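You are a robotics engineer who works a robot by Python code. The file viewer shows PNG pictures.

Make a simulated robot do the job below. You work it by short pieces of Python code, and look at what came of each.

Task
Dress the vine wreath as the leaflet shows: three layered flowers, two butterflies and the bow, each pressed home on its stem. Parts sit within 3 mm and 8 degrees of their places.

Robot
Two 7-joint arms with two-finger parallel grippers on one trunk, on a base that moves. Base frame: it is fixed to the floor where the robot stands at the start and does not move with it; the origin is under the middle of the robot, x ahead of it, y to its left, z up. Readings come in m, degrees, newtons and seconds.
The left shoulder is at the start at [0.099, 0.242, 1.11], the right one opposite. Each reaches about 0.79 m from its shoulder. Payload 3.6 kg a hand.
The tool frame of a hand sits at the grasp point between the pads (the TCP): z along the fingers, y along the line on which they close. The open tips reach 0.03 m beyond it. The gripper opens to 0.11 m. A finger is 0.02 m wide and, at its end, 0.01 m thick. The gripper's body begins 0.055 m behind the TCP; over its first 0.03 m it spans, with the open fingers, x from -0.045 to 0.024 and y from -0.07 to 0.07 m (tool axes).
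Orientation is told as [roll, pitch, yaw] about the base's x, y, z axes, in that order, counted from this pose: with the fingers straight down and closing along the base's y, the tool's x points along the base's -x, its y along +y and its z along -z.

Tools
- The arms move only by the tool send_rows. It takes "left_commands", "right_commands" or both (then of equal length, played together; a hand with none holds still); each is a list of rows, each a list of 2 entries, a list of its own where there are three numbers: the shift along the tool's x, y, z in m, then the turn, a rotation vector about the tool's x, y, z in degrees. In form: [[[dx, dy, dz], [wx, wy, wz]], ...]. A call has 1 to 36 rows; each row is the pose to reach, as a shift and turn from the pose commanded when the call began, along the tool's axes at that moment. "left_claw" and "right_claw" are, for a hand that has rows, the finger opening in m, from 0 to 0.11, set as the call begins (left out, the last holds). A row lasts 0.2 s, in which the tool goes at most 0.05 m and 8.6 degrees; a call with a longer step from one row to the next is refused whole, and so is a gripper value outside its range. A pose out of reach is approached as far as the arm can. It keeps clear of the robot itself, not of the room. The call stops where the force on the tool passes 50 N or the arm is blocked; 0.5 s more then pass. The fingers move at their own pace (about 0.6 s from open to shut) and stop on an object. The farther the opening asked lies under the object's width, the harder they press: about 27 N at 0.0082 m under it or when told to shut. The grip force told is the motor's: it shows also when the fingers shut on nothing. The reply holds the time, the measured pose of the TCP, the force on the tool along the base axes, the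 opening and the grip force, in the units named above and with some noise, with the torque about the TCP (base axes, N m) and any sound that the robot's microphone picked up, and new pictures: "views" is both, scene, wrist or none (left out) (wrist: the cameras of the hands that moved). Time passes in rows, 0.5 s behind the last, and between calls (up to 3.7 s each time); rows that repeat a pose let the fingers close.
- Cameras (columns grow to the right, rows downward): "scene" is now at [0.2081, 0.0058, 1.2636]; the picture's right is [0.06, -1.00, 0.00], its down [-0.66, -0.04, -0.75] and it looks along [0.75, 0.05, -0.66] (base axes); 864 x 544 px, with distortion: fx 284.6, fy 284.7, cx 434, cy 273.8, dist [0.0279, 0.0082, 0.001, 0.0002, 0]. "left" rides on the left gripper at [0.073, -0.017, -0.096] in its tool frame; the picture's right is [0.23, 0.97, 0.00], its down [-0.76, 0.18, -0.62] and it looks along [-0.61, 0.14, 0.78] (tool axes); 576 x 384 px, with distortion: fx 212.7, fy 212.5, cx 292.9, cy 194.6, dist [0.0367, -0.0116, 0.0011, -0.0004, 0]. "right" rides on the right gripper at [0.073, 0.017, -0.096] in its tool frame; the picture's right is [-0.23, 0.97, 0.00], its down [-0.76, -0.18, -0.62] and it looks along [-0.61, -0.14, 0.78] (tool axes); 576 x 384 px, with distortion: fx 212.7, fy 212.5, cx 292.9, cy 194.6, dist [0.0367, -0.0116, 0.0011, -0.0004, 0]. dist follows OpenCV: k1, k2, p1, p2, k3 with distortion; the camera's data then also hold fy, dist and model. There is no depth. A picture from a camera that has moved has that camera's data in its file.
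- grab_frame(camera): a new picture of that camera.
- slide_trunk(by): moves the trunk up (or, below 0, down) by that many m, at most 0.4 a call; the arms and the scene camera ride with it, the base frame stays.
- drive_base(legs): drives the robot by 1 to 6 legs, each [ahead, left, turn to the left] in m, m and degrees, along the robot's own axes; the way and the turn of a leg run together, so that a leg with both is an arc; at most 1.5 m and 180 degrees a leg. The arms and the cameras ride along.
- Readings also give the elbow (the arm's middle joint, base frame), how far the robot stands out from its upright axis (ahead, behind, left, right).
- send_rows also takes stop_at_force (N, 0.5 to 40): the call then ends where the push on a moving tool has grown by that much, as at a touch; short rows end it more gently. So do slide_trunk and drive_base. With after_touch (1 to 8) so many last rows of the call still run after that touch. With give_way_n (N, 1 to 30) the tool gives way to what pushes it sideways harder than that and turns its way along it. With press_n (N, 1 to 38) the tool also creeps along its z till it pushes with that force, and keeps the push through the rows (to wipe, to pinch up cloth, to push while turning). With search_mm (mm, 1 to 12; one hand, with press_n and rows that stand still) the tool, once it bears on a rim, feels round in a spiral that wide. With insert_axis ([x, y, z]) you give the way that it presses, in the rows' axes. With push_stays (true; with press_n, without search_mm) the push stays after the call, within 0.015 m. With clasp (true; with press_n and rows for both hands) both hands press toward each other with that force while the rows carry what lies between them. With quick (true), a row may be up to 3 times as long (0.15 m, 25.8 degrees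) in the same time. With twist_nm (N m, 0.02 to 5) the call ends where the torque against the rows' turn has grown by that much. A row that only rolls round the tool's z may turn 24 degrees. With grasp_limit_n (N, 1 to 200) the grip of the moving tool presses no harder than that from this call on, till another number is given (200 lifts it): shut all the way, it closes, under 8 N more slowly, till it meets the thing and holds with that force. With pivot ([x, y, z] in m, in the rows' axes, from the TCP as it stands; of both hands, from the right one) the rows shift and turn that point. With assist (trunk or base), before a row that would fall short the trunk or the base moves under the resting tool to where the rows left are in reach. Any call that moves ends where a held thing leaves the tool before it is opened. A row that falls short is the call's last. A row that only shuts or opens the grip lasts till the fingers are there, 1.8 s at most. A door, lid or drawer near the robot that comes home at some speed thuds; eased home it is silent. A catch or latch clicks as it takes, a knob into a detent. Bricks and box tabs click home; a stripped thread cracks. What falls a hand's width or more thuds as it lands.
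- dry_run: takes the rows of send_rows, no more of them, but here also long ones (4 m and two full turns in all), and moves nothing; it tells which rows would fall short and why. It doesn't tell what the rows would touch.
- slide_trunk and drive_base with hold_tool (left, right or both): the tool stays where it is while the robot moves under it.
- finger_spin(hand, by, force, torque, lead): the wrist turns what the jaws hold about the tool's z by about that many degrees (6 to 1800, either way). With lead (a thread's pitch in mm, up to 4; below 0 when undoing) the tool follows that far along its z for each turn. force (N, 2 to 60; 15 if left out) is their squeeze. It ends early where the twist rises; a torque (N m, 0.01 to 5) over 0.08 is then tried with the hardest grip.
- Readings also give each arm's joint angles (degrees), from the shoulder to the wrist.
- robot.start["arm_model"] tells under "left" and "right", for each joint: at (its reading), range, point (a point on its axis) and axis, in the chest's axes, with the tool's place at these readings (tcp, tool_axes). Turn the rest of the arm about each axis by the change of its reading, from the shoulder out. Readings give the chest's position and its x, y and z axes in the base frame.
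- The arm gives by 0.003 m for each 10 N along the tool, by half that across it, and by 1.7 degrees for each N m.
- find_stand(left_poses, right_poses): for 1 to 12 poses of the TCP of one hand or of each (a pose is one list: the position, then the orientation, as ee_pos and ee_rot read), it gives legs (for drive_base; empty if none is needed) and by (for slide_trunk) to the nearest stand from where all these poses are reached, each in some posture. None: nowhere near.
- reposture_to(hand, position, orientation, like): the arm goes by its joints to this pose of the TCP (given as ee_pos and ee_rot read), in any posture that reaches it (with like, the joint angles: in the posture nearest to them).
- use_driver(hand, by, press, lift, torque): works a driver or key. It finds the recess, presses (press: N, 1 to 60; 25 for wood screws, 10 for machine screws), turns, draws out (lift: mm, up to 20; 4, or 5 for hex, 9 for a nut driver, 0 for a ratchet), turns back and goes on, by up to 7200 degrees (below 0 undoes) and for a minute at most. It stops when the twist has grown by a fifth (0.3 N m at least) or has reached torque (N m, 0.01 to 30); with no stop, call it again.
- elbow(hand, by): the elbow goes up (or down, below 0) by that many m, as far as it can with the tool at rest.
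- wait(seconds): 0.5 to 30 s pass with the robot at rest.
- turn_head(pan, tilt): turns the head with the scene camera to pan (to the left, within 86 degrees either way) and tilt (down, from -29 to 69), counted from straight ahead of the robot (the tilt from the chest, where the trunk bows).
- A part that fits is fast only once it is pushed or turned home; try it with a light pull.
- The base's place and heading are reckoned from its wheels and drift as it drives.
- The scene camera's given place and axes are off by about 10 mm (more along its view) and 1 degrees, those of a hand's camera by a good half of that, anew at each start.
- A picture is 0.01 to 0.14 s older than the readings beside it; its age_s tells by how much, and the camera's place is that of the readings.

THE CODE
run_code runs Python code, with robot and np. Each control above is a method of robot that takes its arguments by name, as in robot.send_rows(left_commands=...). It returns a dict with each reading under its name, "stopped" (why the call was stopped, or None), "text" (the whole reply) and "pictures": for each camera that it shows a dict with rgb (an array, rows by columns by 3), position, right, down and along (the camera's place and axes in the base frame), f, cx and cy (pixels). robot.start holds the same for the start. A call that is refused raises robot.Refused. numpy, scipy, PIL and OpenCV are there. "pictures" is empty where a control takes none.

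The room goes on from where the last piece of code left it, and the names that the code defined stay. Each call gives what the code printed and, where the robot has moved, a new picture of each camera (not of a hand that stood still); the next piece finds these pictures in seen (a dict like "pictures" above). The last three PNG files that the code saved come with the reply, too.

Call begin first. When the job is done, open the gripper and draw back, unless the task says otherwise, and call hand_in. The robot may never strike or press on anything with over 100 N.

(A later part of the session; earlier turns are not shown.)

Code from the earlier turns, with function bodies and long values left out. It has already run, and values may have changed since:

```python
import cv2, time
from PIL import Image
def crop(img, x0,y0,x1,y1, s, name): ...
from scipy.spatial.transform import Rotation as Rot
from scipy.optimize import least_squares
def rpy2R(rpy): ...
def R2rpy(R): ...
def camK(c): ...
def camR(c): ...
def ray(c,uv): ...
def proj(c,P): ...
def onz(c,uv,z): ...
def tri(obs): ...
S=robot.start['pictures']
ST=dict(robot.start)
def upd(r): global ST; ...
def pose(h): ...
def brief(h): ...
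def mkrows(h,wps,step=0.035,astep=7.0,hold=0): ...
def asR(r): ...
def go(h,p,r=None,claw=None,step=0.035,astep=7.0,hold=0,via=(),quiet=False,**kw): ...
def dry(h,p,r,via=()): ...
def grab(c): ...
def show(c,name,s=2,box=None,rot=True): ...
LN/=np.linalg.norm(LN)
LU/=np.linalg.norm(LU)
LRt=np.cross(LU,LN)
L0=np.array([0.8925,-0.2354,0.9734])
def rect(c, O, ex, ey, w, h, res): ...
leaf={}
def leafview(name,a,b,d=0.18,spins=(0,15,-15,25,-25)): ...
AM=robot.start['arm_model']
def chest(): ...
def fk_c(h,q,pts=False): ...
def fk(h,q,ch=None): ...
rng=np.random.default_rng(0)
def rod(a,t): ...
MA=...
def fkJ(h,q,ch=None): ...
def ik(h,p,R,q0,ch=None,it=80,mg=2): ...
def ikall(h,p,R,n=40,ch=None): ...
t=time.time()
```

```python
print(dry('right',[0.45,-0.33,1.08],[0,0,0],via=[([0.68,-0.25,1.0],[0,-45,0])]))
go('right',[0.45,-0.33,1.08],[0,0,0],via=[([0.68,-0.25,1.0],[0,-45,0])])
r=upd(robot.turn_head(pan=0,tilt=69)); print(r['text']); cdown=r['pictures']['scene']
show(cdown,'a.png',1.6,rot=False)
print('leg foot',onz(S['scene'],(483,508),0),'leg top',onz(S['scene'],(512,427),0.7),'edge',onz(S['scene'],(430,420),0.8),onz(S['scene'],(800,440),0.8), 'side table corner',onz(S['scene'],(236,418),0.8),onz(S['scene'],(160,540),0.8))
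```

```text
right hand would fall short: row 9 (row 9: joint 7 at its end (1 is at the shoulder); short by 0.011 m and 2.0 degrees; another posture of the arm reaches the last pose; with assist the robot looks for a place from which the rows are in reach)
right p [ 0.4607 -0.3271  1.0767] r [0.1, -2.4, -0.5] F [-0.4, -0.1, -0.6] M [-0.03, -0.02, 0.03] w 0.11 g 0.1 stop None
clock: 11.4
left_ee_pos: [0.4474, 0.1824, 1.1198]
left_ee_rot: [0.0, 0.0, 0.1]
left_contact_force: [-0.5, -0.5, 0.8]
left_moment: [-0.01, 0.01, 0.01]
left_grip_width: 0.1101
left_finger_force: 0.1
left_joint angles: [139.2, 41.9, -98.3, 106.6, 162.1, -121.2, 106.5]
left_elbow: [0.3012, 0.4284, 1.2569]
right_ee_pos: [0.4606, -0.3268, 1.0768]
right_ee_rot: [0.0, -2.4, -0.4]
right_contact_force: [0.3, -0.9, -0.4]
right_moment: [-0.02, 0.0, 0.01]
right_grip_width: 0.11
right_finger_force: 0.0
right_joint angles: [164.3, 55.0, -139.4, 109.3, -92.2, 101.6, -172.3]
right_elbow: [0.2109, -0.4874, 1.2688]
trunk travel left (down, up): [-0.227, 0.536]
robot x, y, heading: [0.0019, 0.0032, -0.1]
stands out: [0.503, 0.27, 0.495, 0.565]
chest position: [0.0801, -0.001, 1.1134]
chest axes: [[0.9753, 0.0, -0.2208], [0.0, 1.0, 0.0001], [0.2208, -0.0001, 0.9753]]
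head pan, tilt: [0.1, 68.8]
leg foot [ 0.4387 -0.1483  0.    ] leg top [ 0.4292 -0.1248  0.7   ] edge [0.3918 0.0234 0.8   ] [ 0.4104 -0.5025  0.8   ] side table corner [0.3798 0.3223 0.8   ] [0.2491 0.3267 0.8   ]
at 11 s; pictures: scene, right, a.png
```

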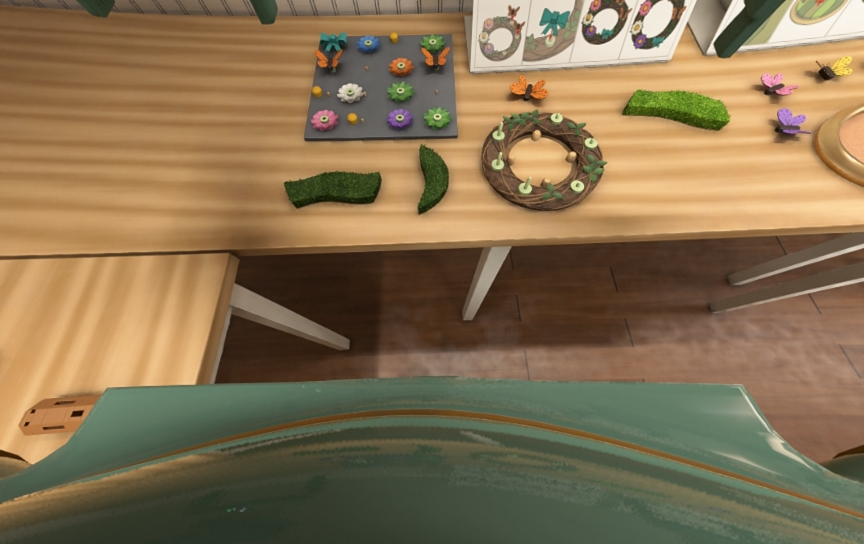

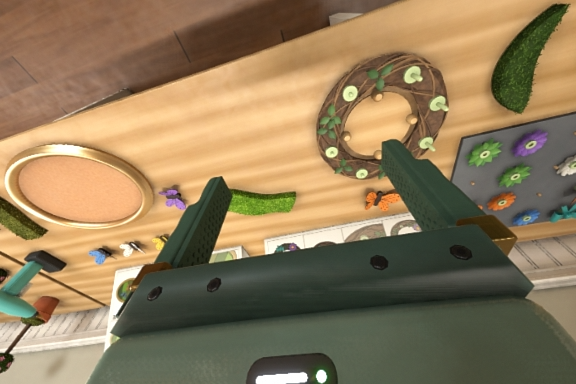

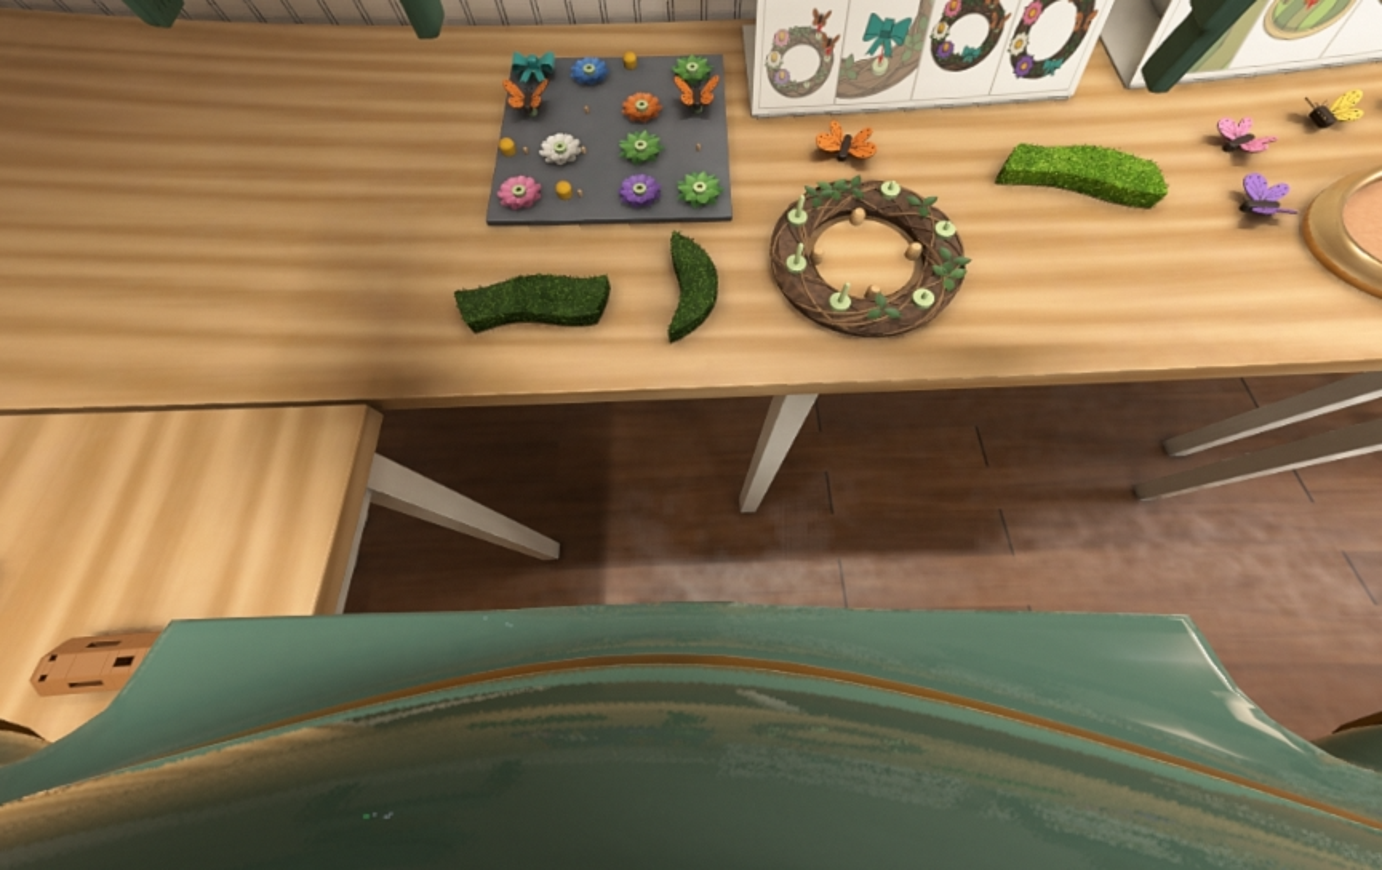

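```python
upd(robot.turn_head(pan=0,tilt=45))
t=dry('left',[0.38,0.10,1.04],[0,25,0]);print(t)
if 'every row' in t:
    go('left',[0.38,0.10,1.04],[0,25,0],hold=1)
    c=grab('left'); show(c,'a.png',2.5); print(c['position'])
```

```text
left hand would fall short: row 1, 2, 3 (row 1: joint 5 at its end (1 is at the shoulder); short by 0.023 m and 4.0 degrees; another posture of the arm reaches the last pose; with assist the robot looks for a place from which the rows are in reach)
at 13 s; pictures: scene
```

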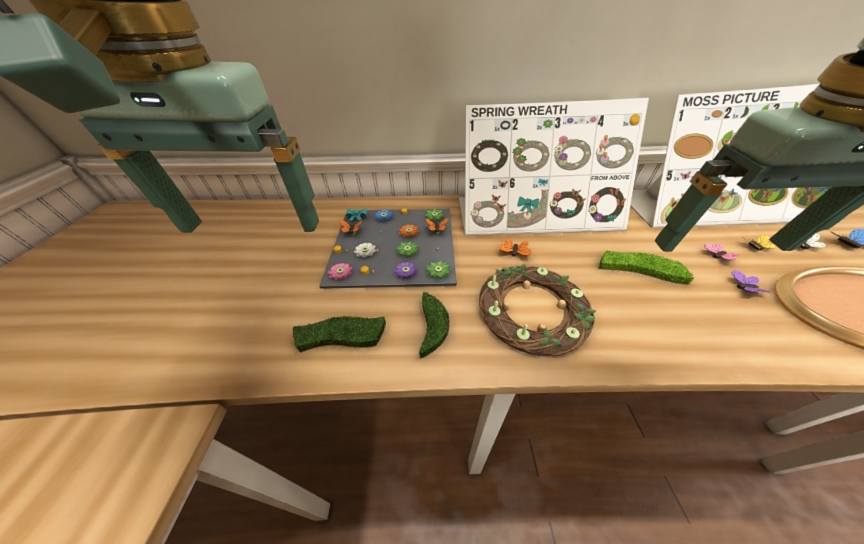

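```python
def lst(h,p,r,n=30,ch=None):
    print('---',h,p,r)
    for q in sorted(ikall(h,p,r,n,ch),key=lambda q:(np.sign(q[5]),np.sign(q[4]),q[0])): print(np.round(q), np.round(fkJ(h,q,ch)[3][3],2))
lst('left',[0.38,0.10,1.0],[0,15,0])
lst('left',[0.5,0.10,0.84],[0,0,0])
lst('left',[0.42,0.10,1.0],[0,0,-150])
```

```text
--- left [0.38, 0.1, 1.0] [0, 15, 0]
[  98.   30.  -70.  116.  162. -138.  143.] [0.38 0.37 1.1 ]
[ 147.   23. -126.  116.  162.  -80.   88.] [0.32 0.34 1.3 ]
[  94.   29.  -66.  116. -129.  144. -145.] [0.38 0.37 1.08]
[  94.   29.  -66.  116. -129.  144. -145.] [0.38 0.37 1.08]
[ 141.   26. -119.  116.  -72.   86. -135.] [0.34 0.36 1.28]
[ 148.   22. -127.  116.  -63.   79. -138.] [0.32 0.34 1.31]
[ 161.    9. -144.  116.  -39.   67. -153.] [0.28 0.27 1.36]
--- left [0.5, 0.1, 0.84] [0, 0, 0]
[  59.   16.  -47.  100.  121. -162.  128.] [0.33 0.31 0.91]
[  61.   17.  -49.  100.  118. -157.  126.] [0.34 0.31 0.92]
[  62.   18.  -51.  100.  117. -153.  123.] [0.34 0.32 0.93]
[  63.   19.  -53.  100.  116. -150.  121.] [0.34 0.32 0.93]
[ 98.  28. -98. 100. 113. -96. 102.] [0.39 0.36 1.08]
[ 125.   15. -136.  100.  126.  -58.   84.] [0.39 0.3  1.21]
[ 130.    9. -144.  100.  133.  -50.   76.] [0.39 0.27 1.23]
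[  83.   28.  -79.  100. -146.  116. -149.] [0.37 0.36 1.02]
[  88.   28.  -86.  100. -138.  109. -144.] [0.38 0.36 1.04]
[  94.   28.  -94.  100. -130.  101. -139.] [0.38 0.36 1.07]
[ 129.   10. -142.  100.  -76.   52. -129.] [0.39 0.28 1.23]
--- left [0.42, 0.1, 1.0] [0, 0, -150]
[ 105.   32.  -77.  118.  144. -127.  -17.] [0.38 0.38 1.13]
[  89.   26.  -59.  118. -162.  162.   46.] [0.39 0.35 1.06]
[  97.   29.  -68.  118. -139.  140.   64.] [0.38 0.37 1.09]
[ 105.   31.  -76.  118. -127.  128.   72.] [0.38 0.38 1.13]
[ 124.   32.  -98.  118. -104.  102.   82.] [0.36 0.38 1.21]
[ 147.   25. -124.  118.  -79.   76.   82.] [0.32 0.35 1.3 ]
[ 164.    8. -145.  118.  -45.   54.   67.] [0.27 0.27 1.37]
at 13 s; pictures: none, as the robot has not moved
```

```python
via=[([0.43,0.14,1.0],[0,0,-60]),([0.40,0.10,0.96],[0,0,-120])]
t=dry('left',[0.36,0.08,0.95],[0,0,-165],via=via);print(t)
if 'every row' in t:
    go('left',[0.36,0.08,0.95],[0,0,-165],via=via,hold=1)
    c=grab('left'); show(c,'a.png',2.5,rot=False); print(c['position'], ST['left_joint angles'])
```

```text
every row is in reach
left p [0.3591 0.0806 0.9496] r [0.0, 0.0, -165.3] F [0.4, 0.0, 0.2] M [0.03, 0.01, -0.01] w 0.1101 g 0.0 stop None
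[0.4258 0.1156 1.0455] [91.0, 26.7, -72.0, 130.0, 140.5, -135.3, -13.2]
at 18 s; pictures: scene, left, a.png
```

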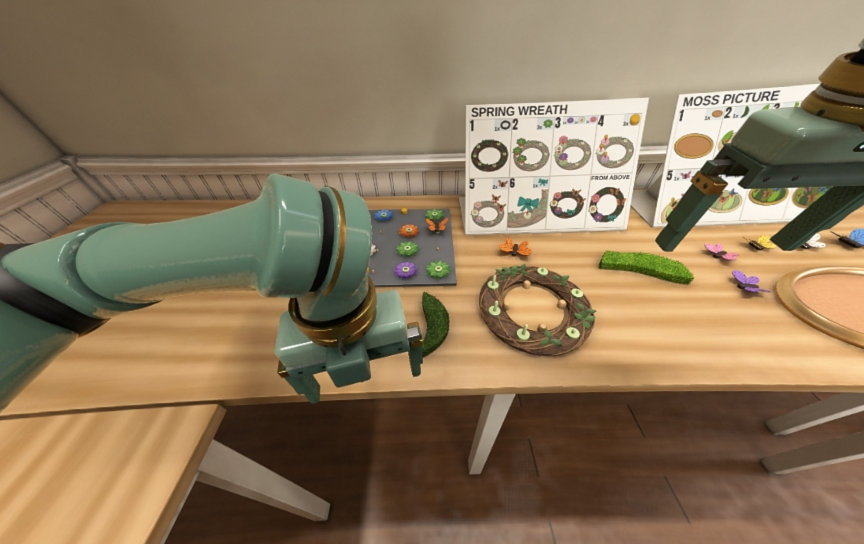

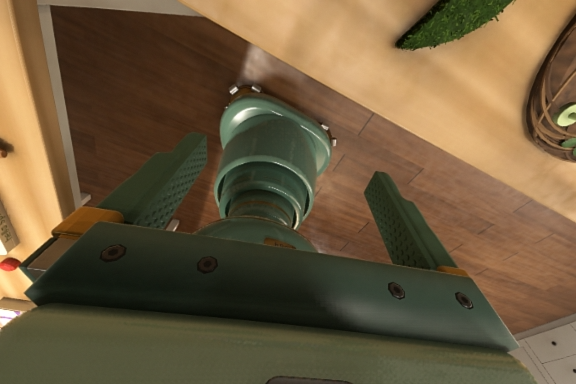

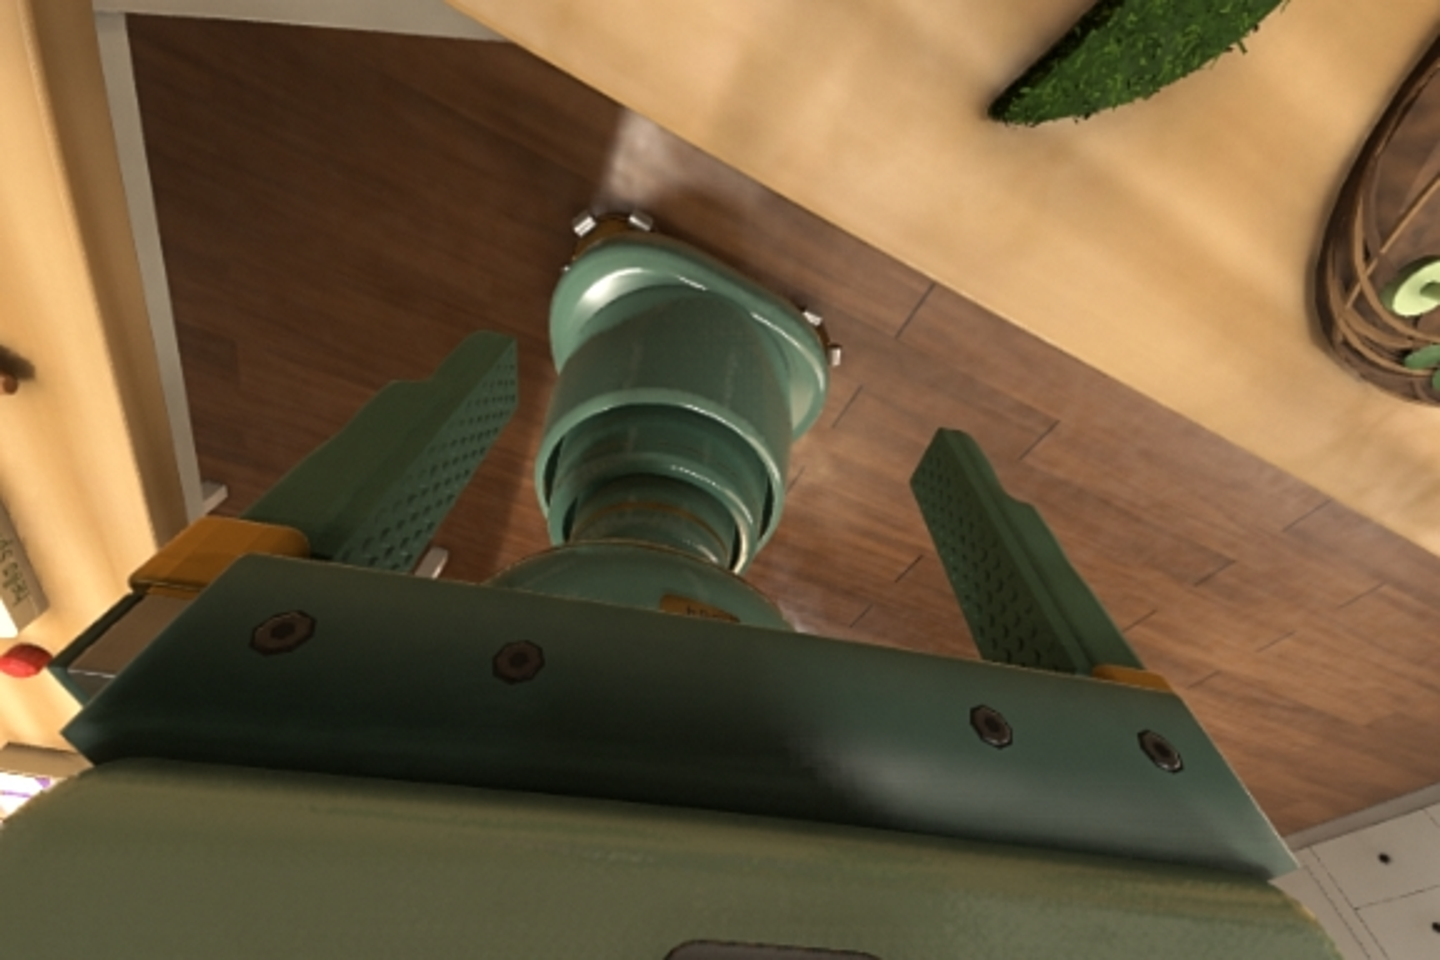

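```python
for uv in [(232,88),(243,85),(257,87),(325,125),(333,133),(335,143)]: print(uv,onz(c,uv,0.05),onz(c,uv,0.12))
for uv in [(288,105),(260,95),(321,128),(221,120),(331,155)]: print(uv,onz(c,uv,0.15),onz(c,uv,0.25))
print('edge',onz(c,(300,75),0.8),onz(c,(500,185),0.8),'side',onz(c,(45,100),0.8),onz(c,(30,10),0.8))
sc=seen['scene']
print('leg',onz(sc,(468,473),0),onz(sc,(481,474),0),'side leg',onz(sc,(329,505),0),onz(sc,(327,520),0))
Image.fromarray(rect(c,np.array([0.1,0,0.12]),np.array([0,-1,0]),np.array([-1,0,0]),1.0,0.8,0.001)).save('a.png')
```

```text
(232, 88) [0.1152 0.2437 0.05  ] [0.137  0.2347 0.12  ]
(243, 85) [0.1481 0.2065 0.05  ] [0.1677 0.2001 0.12  ]
(257, 87) [0.1688 0.1518 0.05  ] [0.1869 0.1492 0.12  ]
(325, 125) [ 0.1671 -0.193   0.05  ] [ 0.1853 -0.1713  0.12  ]
(333, 133) [ 0.1522 -0.2489  0.05  ] [ 0.1714 -0.2233  0.12  ]
(335, 143) [ 0.1138 -0.2875  0.05  ] [ 0.1358 -0.2592  0.12  ]
(288, 105) [0.1919 0.0142 0.15  ] [0.218  0.0255 0.25  ]
(260, 95) [0.1738 0.1274 0.15  ] [0.2019 0.1261 0.25  ]
(321, 128) [ 0.1742 -0.154   0.15  ] [ 0.2023 -0.1239  0.25  ]
(221, 120) [0.0068 0.2343 0.15  ] [0.0536 0.2211 0.25  ]
(331, 155) [ 0.0868 -0.2652  0.15  ] [ 0.1247 -0.2227  0.25  ]
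edge [0.3931 0.0901 0.8   ] [ 0.4027 -0.2232  0.8   ] side [0.2438 0.3181 0.8   ] [0.3272 0.3187 0.8   ]
leg [ 0.4382 -0.1234  0.    ] [ 0.4356 -0.1703  0.    ] side leg [0.3524 0.3571 0.    ] [0.3155 0.3531 0.    ]
at 18 s; pictures: a.png
```

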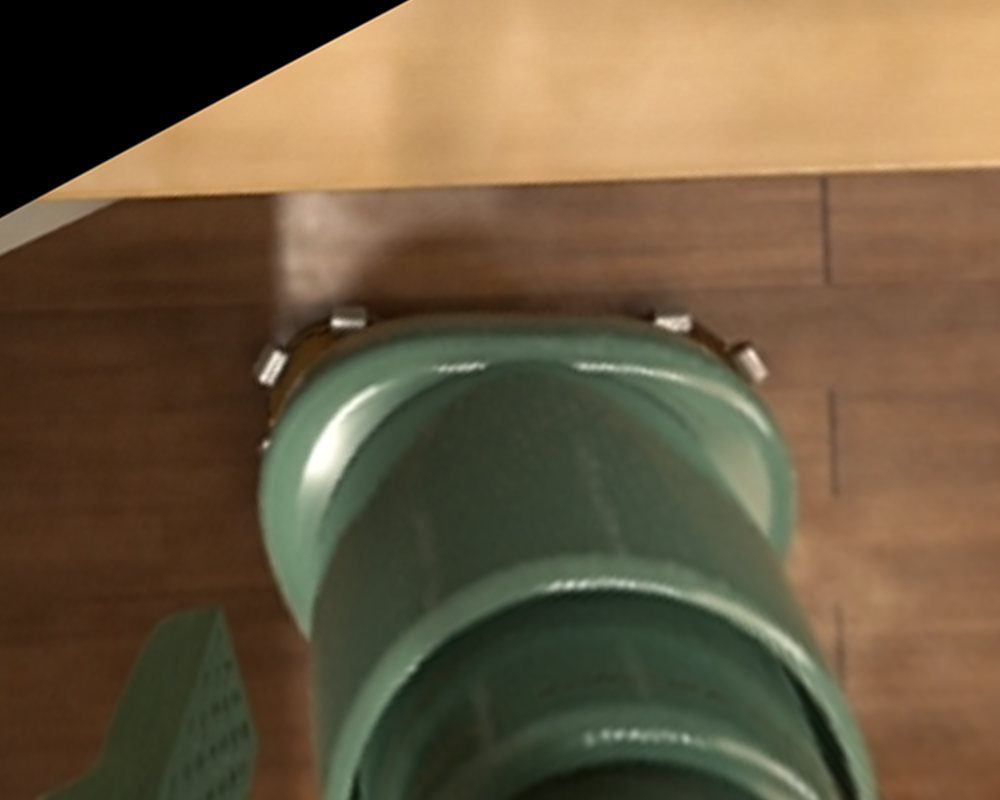

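```python
via=[([0.42,0.10,0.97],[0,0,-110]),([0.5,0.12,0.98],[0,0,-50])]
t=dry('left',[0.72,0.14,0.96],[0,-15,0],via=via);print(t)
if 'every row' in t:
    go('left',[0.72,0.14,0.96],[0,-15,0],via=via,hold=1)
    c=grab('left'); cp1=c; show(c,'a.png',2.5); print(c['position'], ST['left_joint angles'])
```

```text
every row is in reach
left p [0.7183 0.141  0.9597] r [0.0, -14.9, 0.3] F [-0.3, -0.1, 1.0] M [0.02, -0.01, -0.03] w 0.1101 g 0.0 stop None
[0.6247 0.1239 1.0339] [104.6, 10.1, -86.5, 41.8, 110.3, -97.7, 62.1]
at 24 s; pictures: scene, left, a.png
```

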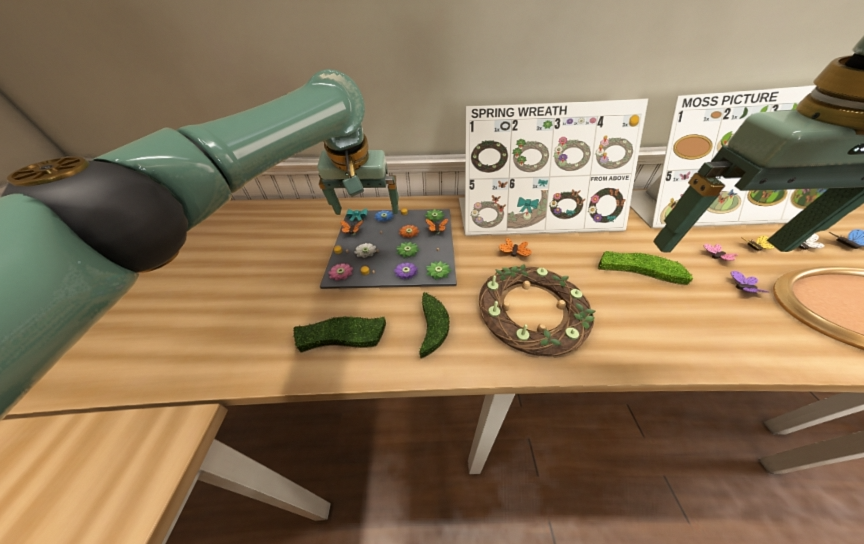

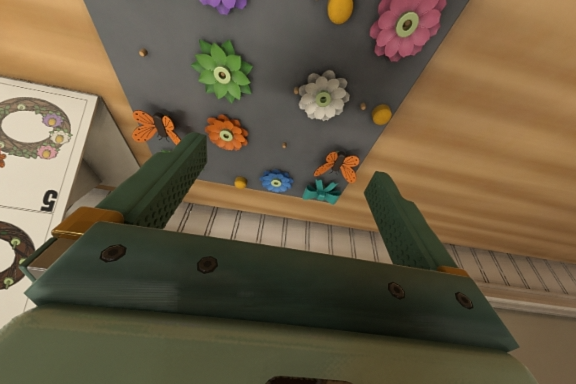

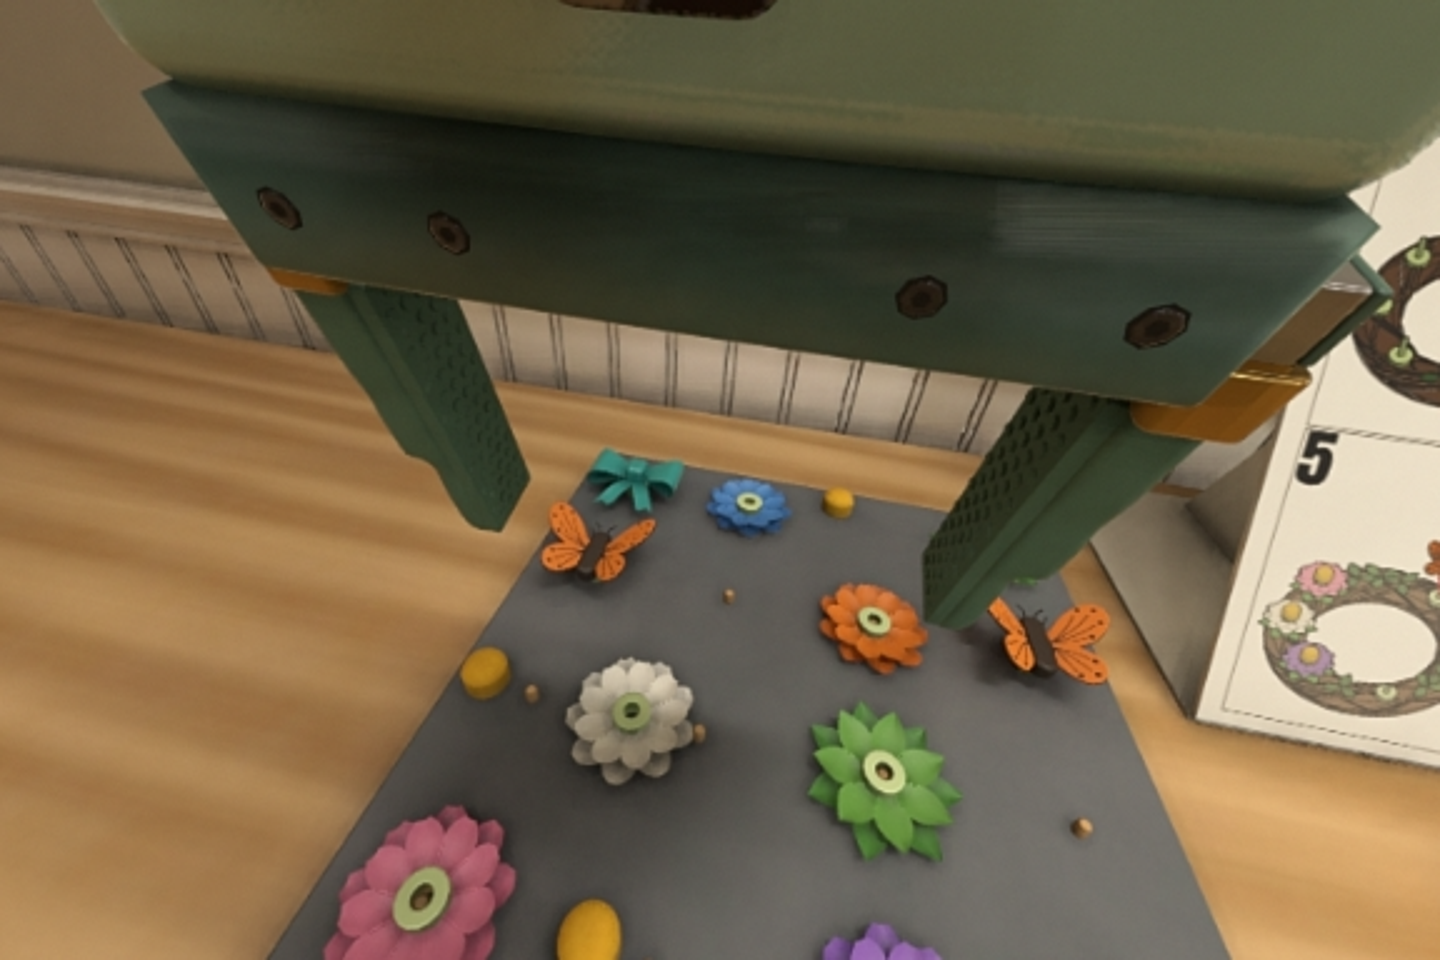

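```python
sc=seen['scene']
crop(sc['rgb'],310,195,470,295,8,'a.png')
show(cp1,'b.png',6,box=(180,0,450,210))
for n,uv in dict(bow=(321,194),blue=(276,183),y3=(240,182),orange=(226,135),g2=(222,75),white=(323,99),y2=(381,114),y1=(340,8),pink=(407,24),b1=(338,163),b2=(160,126)).items():
    print(n,onz(cp1,uv,0.82))
for n,uv in dict(g3=(434,214),g1=(438,269),purple=(405,269),pink=(340,270),bow=(355,213),s1=(494,287),s2=(495,311),s3=(524,335),s4=(573,332),s5=(578,293),s6=(543,271)).items():
    print(n,onz(sc,uv,0.82))
```

```text
bow [0.8894 0.2199 0.82  ]
blue [0.8833 0.1435 0.82  ]
y3 [0.8976 0.088  0.82  ]
orange [0.8097 0.0684 0.82  ]
g2 [0.7374 0.0666 0.82  ]
white [0.7349 0.1687 0.82  ]
y2 [0.7353 0.2344 0.82  ]
y1 [0.6644 0.1571 0.82  ]
pink [0.6613 0.2115 0.82  ]
b1 [0.8159 0.219  0.82  ]
b2 [ 0.8183 -0.0094  0.82  ]
g3 [0.8774 0.001  0.82  ]
g1 [ 0.6587 -0.0082  0.82  ]
purple [0.6587 0.0651 0.82  ]
pink [0.6553 0.2082 0.82  ]
bow [0.8815 0.2197 0.82  ]
s1 [ 0.6049 -0.1244  0.82  ]
s2 [ 0.5424 -0.1171  0.82  ]
s3 [ 0.489  -0.1607  0.82  ]
s4 [ 0.496  -0.2498  0.82  ]
s5 [ 0.5891 -0.2919  0.82  ]
s6 [ 0.6528 -0.2388  0.82  ]
at 24 s; pictures: a.png, b.png
```

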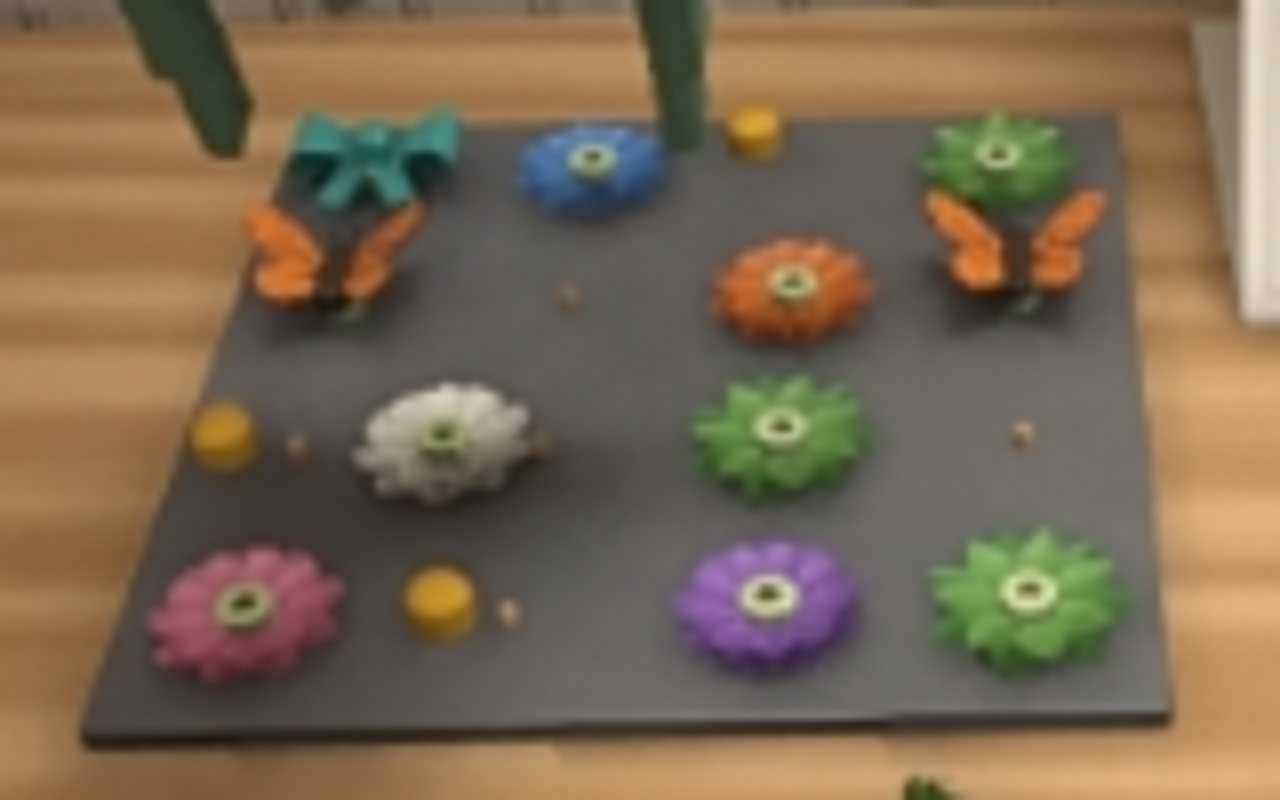

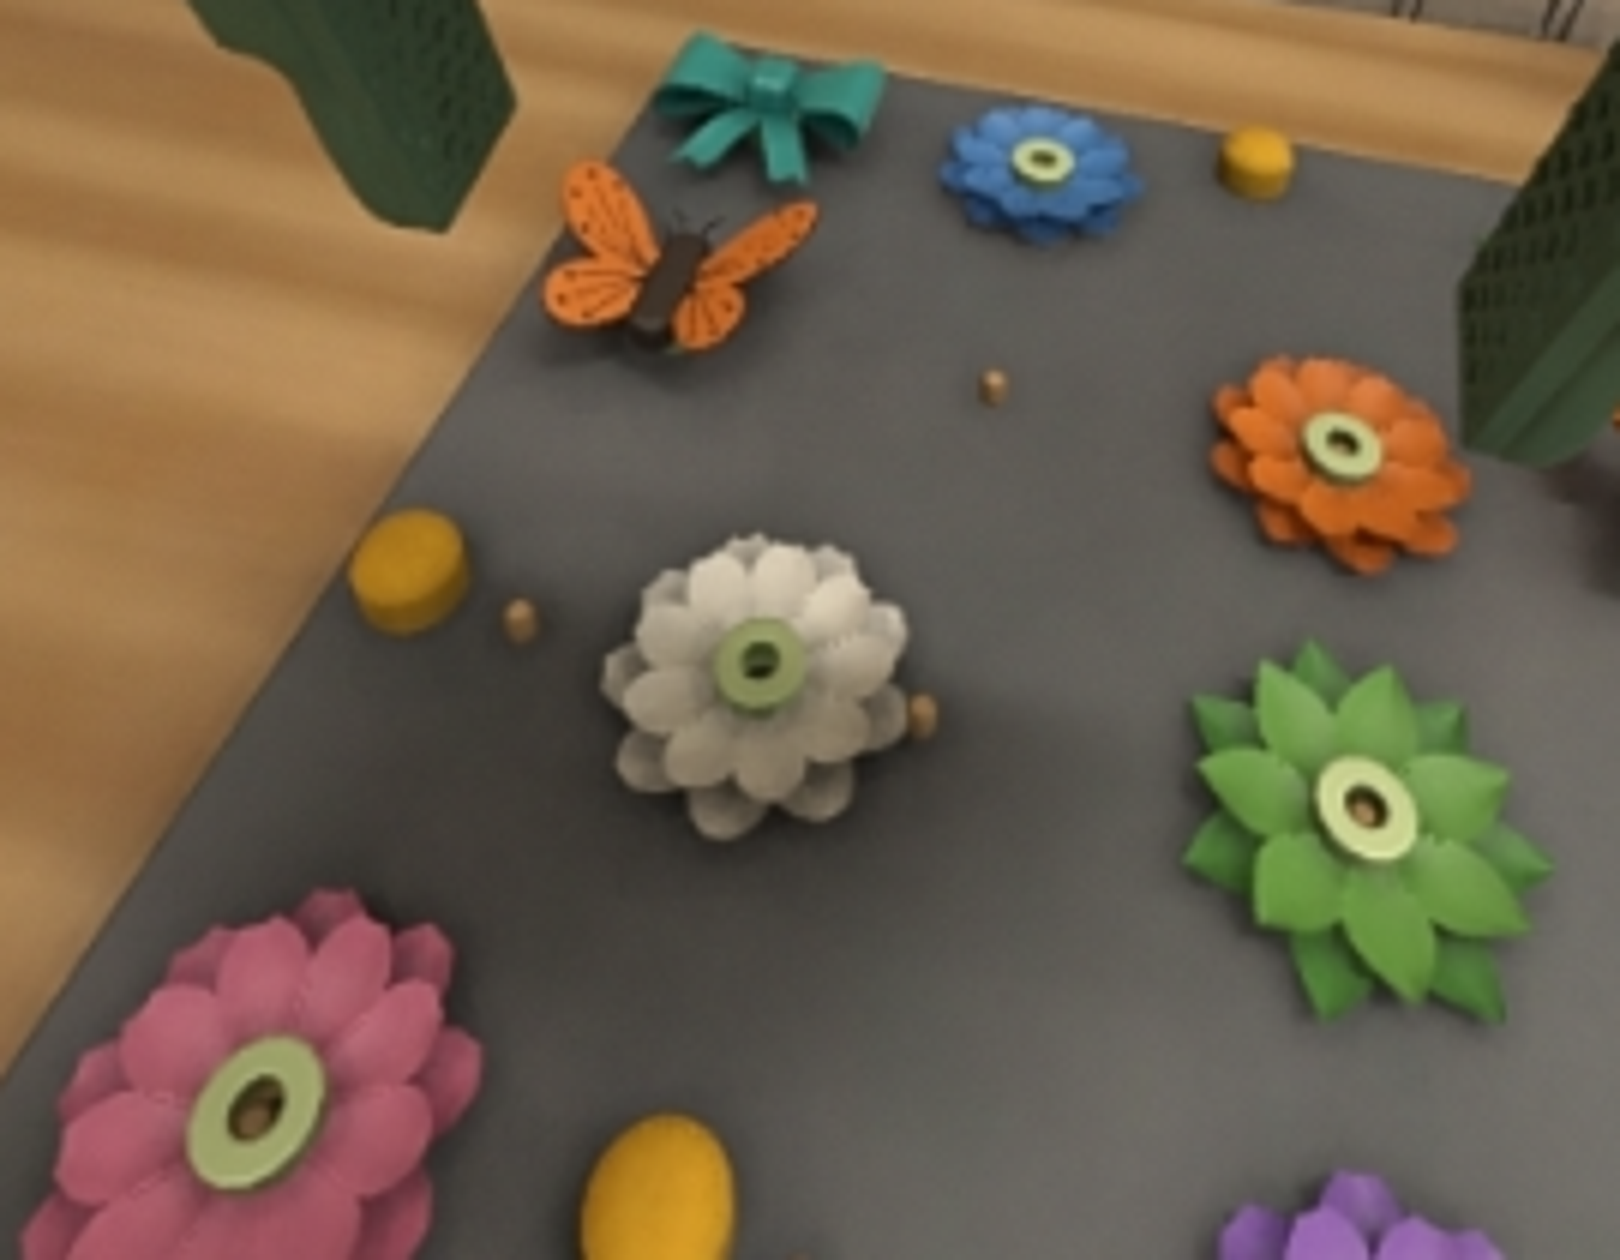

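```python
print(dry('left',[0.50,0.16,1.03],[0,0,0]))
go('left',[0.50,0.16,1.03],[0,0,0])
th=np.radians(-28); d=np.array([0.15,-0.03]); 
ah=d@[np.cos(th),np.sin(th)]; le=d@[-np.sin(th),np.cos(th)]
r=upd(robot.drive_base(legs=[[0,-0.02,-28],[float(ah-0.009),float(le+0.018),0]])); print(r['text'])
```

```text
every row is in reach
left p [0.5019 0.1617 1.0303] r [0.1, -0.5, 0.1] F [-1.2, -0.5, 0.8] M [0.03, 0.02, 0.02] w 0.1101 g 0.0 stop None
clock: 29.6
left_ee_pos: [0.6666, -0.1224, 1.0298]
left_ee_rot: [0.1, -0.3, -27.8]
left_contact_force: [-0.1, -0.5, -0.4]
left_moment: [0.01, 0.01, -0.02]
left_grip_width: 0.1101
left_finger_force: 0.0
left_joint angles: [120.7, 37.2, -93.7, 101.6, 143.6, -115.3, 102.9]
left_elbow: [0.6516, 0.168, 1.1922]
right_ee_pos: [0.4028, -0.5343, 1.0755]
right_ee_rot: [0.0, -2.4, -28.2]
right_contact_force: [0.6, -0.4, -0.7]
right_moment: [-0.01, 0.03, -0.02]
right_grip_width: 0.11
right_finger_force: 0.1
right_joint angles: [163.9, 55.0, -139.5, 109.3, -92.3, 101.3, -172.1]
right_elbow: [0.1066, -0.5603, 1.2732]
trunk travel left (down, up): [-0.229, 0.534]
robot x, y, heading: [0.148, -0.0299, -28.0]
stands out: [0.556, 0.312, 0.472, 0.565]
chest position: [0.218, -0.0678, 1.1164]
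chest axes: [[0.8631, -0.455, -0.2192], [0.4664, 0.8846, -0.0001], [0.194, -0.1022, 0.9757]]
head pan, tilt: [0.1, 45.0]
at 30 s; pictures: scene, right, left
```

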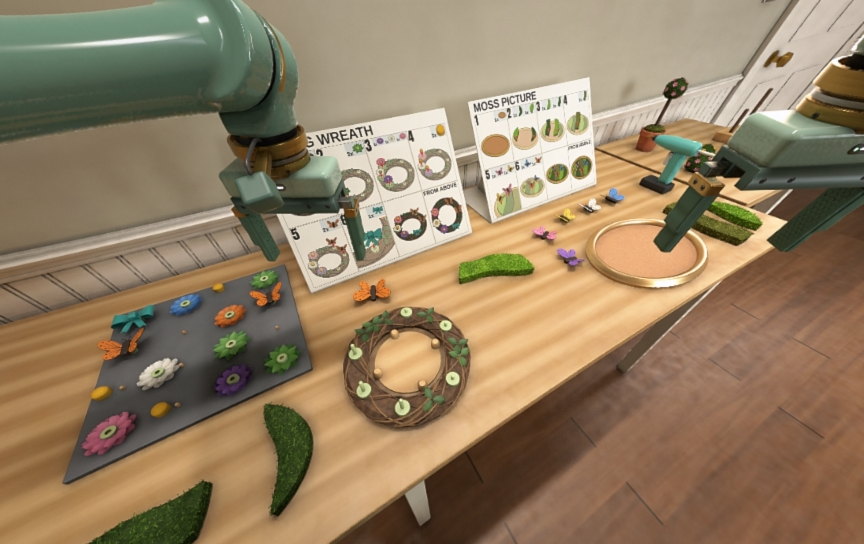

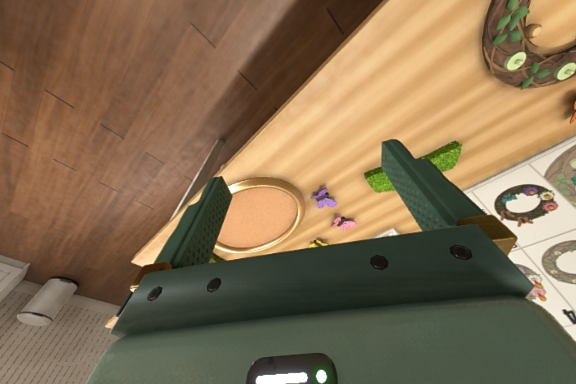

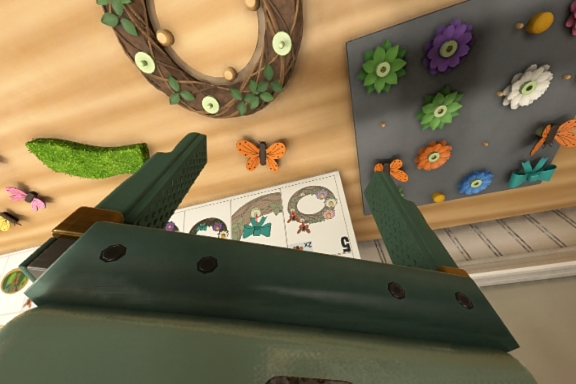

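```python
def leafpose(a,b,d,sp=0,pitch=-45):
    Q=L0+LRt*a+LU*b
    R=Rot.from_rotvec(LN*np.radians(sp)).as_matrix()@rpy2R([0,pitch,0]); p=Q+LN*d-R@np.array([0.073,0.017,-0.096])
    return Q,p,R
Q,p,R=leafpose(0.16,-0.115,0.18)
print(dry('right',p,R,via=[([0.62,-0.45,1.04],[0,-35,-5])]))
lst('right',p,R2rpy(R),n=20)
```

```text
every row is in reach
--- right [ 0.8064 -0.4218  0.9402] [  0. -45.   0.]
[ 105.    9. -105.   51.   97.  -43.   32.] [ 0.39 -0.46  1.12]
[ 111.    7. -119.   51.  109.  -35.   30.] [ 0.39 -0.45  1.14]
[  81.    3.  -45.   51. -160.   72.  165.] [ 0.39 -0.42  1.02]
[  82.    4.  -48.   51. -157.   70.  167.] [ 0.39 -0.43  1.02]
[ 105.    9. -105.   51. -105.   43. -170.] [ 0.39 -0.46  1.12]
[ 115.    4. -130.   51.  -75.   30. -170.] [ 0.4  -0.44  1.16]
[ 73. -15.  -1.  51. 162.  82. 140.] [ 0.41 -0.35  0.99]
[ 74. -21.  11.  51. 153.  82. 134.] [ 0.41 -0.32  1.  ]
at 30 s; pictures: scene
```

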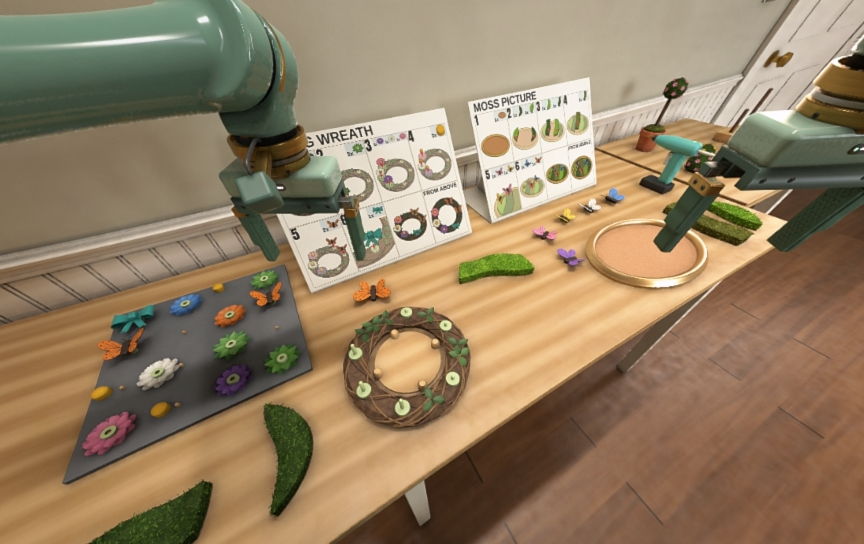

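```python
def grabn(cam,n=4):
    cs=[grab(cam) for i in range(n)]
    c=dict(cs[-1]); c['rgb']=np.mean([k['rgb'].astype(np.float32) for k in cs],0).round().astype(np.uint8)
    for k in('position','right','down','along'): c[k]=np.mean([x[k] for x in cs],0)
    return c
go('left',[0.62,0.05,1.03],[0,0,-20])
go('right',p,R,via=[([0.62,-0.45,1.04],[0,-35,-5])],hold=2,step=0.03)
c=grabn('right'); leaf['l78']=c
Image.fromarray(rect(c,Q-LRt*0.025,LRt,-LU,0.22,0.15,0.00015)).save('a.png')
```

```text
left p [0.6199 0.0495 1.0302] r [-0.3, -0.1, -20.3] F [0.3, -0.3, -0.1] M [0.0, 0.0, 0.03] w 0.1101 g 0.0 stop None
right p [ 0.8069 -0.4234  0.9393] r [0.1, -45.0, -0.5] F [-0.2, 0.1, -0.1] M [0.01, -0.04, -0.01] w 0.11 g 0.0 stop None
at 35 s; pictures: scene, right, left, a.png
```

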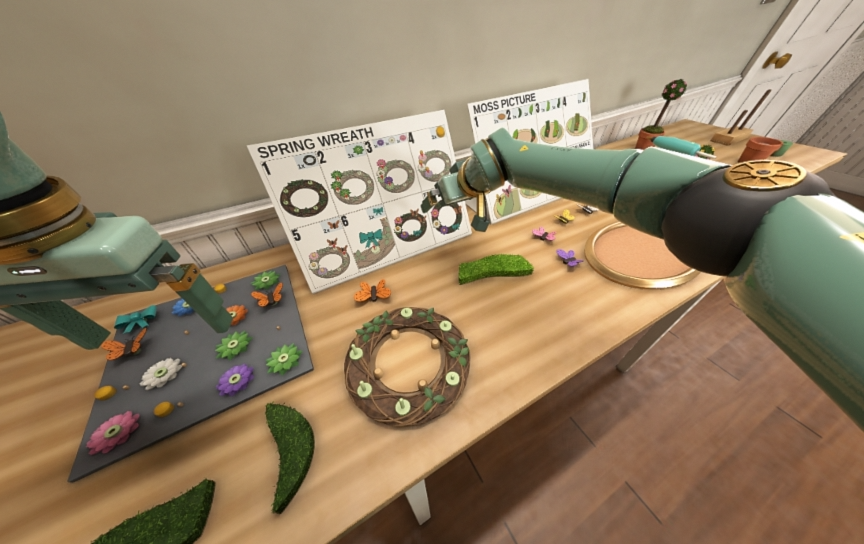

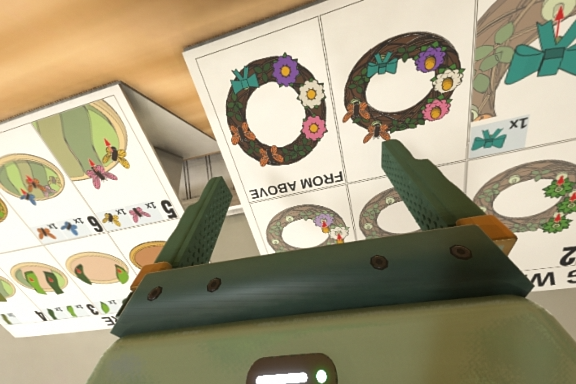

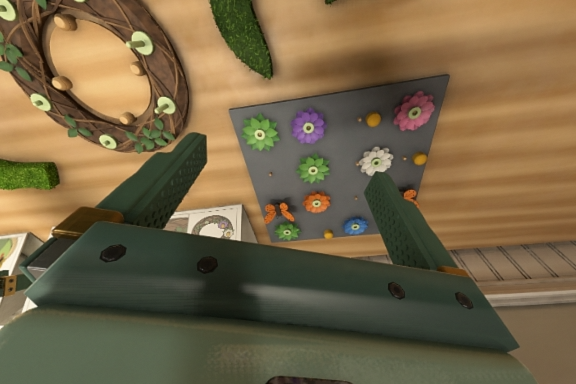

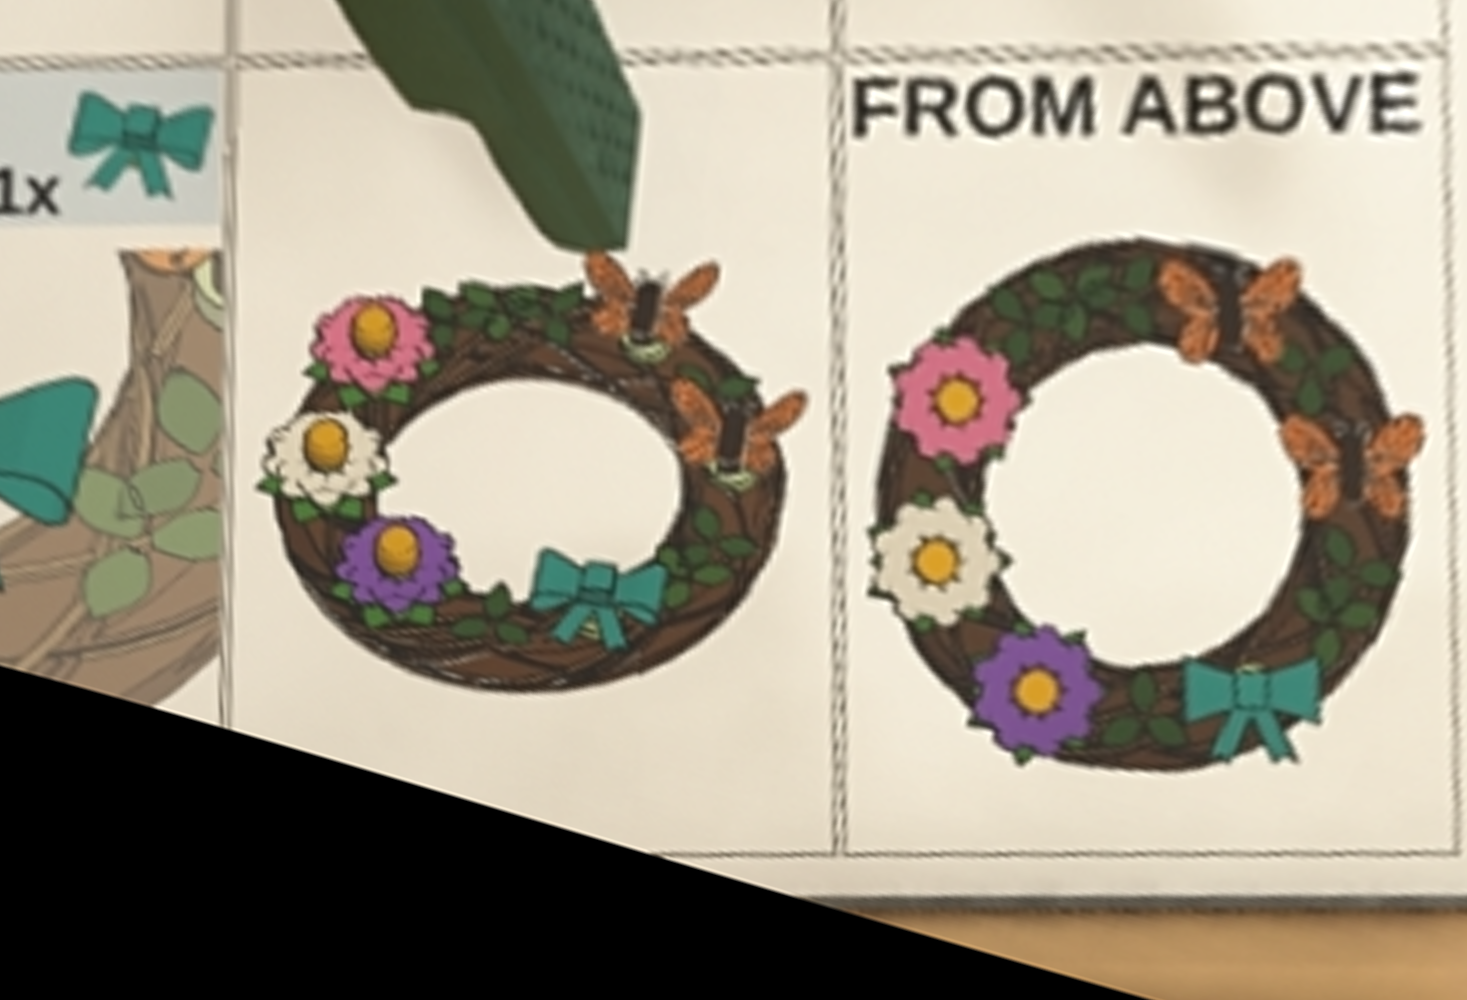

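```python
def leafview(name,a,b,d=0.18,pitch=-45,sp=0):
    Q,p,R=leafpose(a,b,d,sp,pitch)
    t=dry('right',p,R); print(p,t[:120])
    if 'every row' not in t: return
    go('right',p,R,hold=2,step=0.03)
    c=grabn('right'); leaf[name]=c
    Image.fromarray(rect(c,Q,LRt,-LU,0.22,0.15,0.00015)).save(name+'.png')
leafview('l34',0.13,0.0,0.2,-55)
leafview('l12',0.0,0.0,0.21,-55)
```

```text
[ 0.8426 -0.3903  1.0721] every row is in reach
right p [ 0.8432 -0.3894  1.0725] r [-0.7, -54.9, 0.8] F [-0.2, -0.8, -0.9] M [-0.02, 0.0, 0.01] w 0.11 g 0.1 stop None
[ 0.8279 -0.2608  1.077 ] every row is in reach
right p [ 0.8274 -0.2601  1.0773] r [0.4, -54.9, -0.1] F [-0.2, -1.1, 0.2] M [-0.01, 0.02, 0.03] w 0.11 g 0.0 stop None
at 38 s; pictures: scene, right, l34.png, l12.png
```

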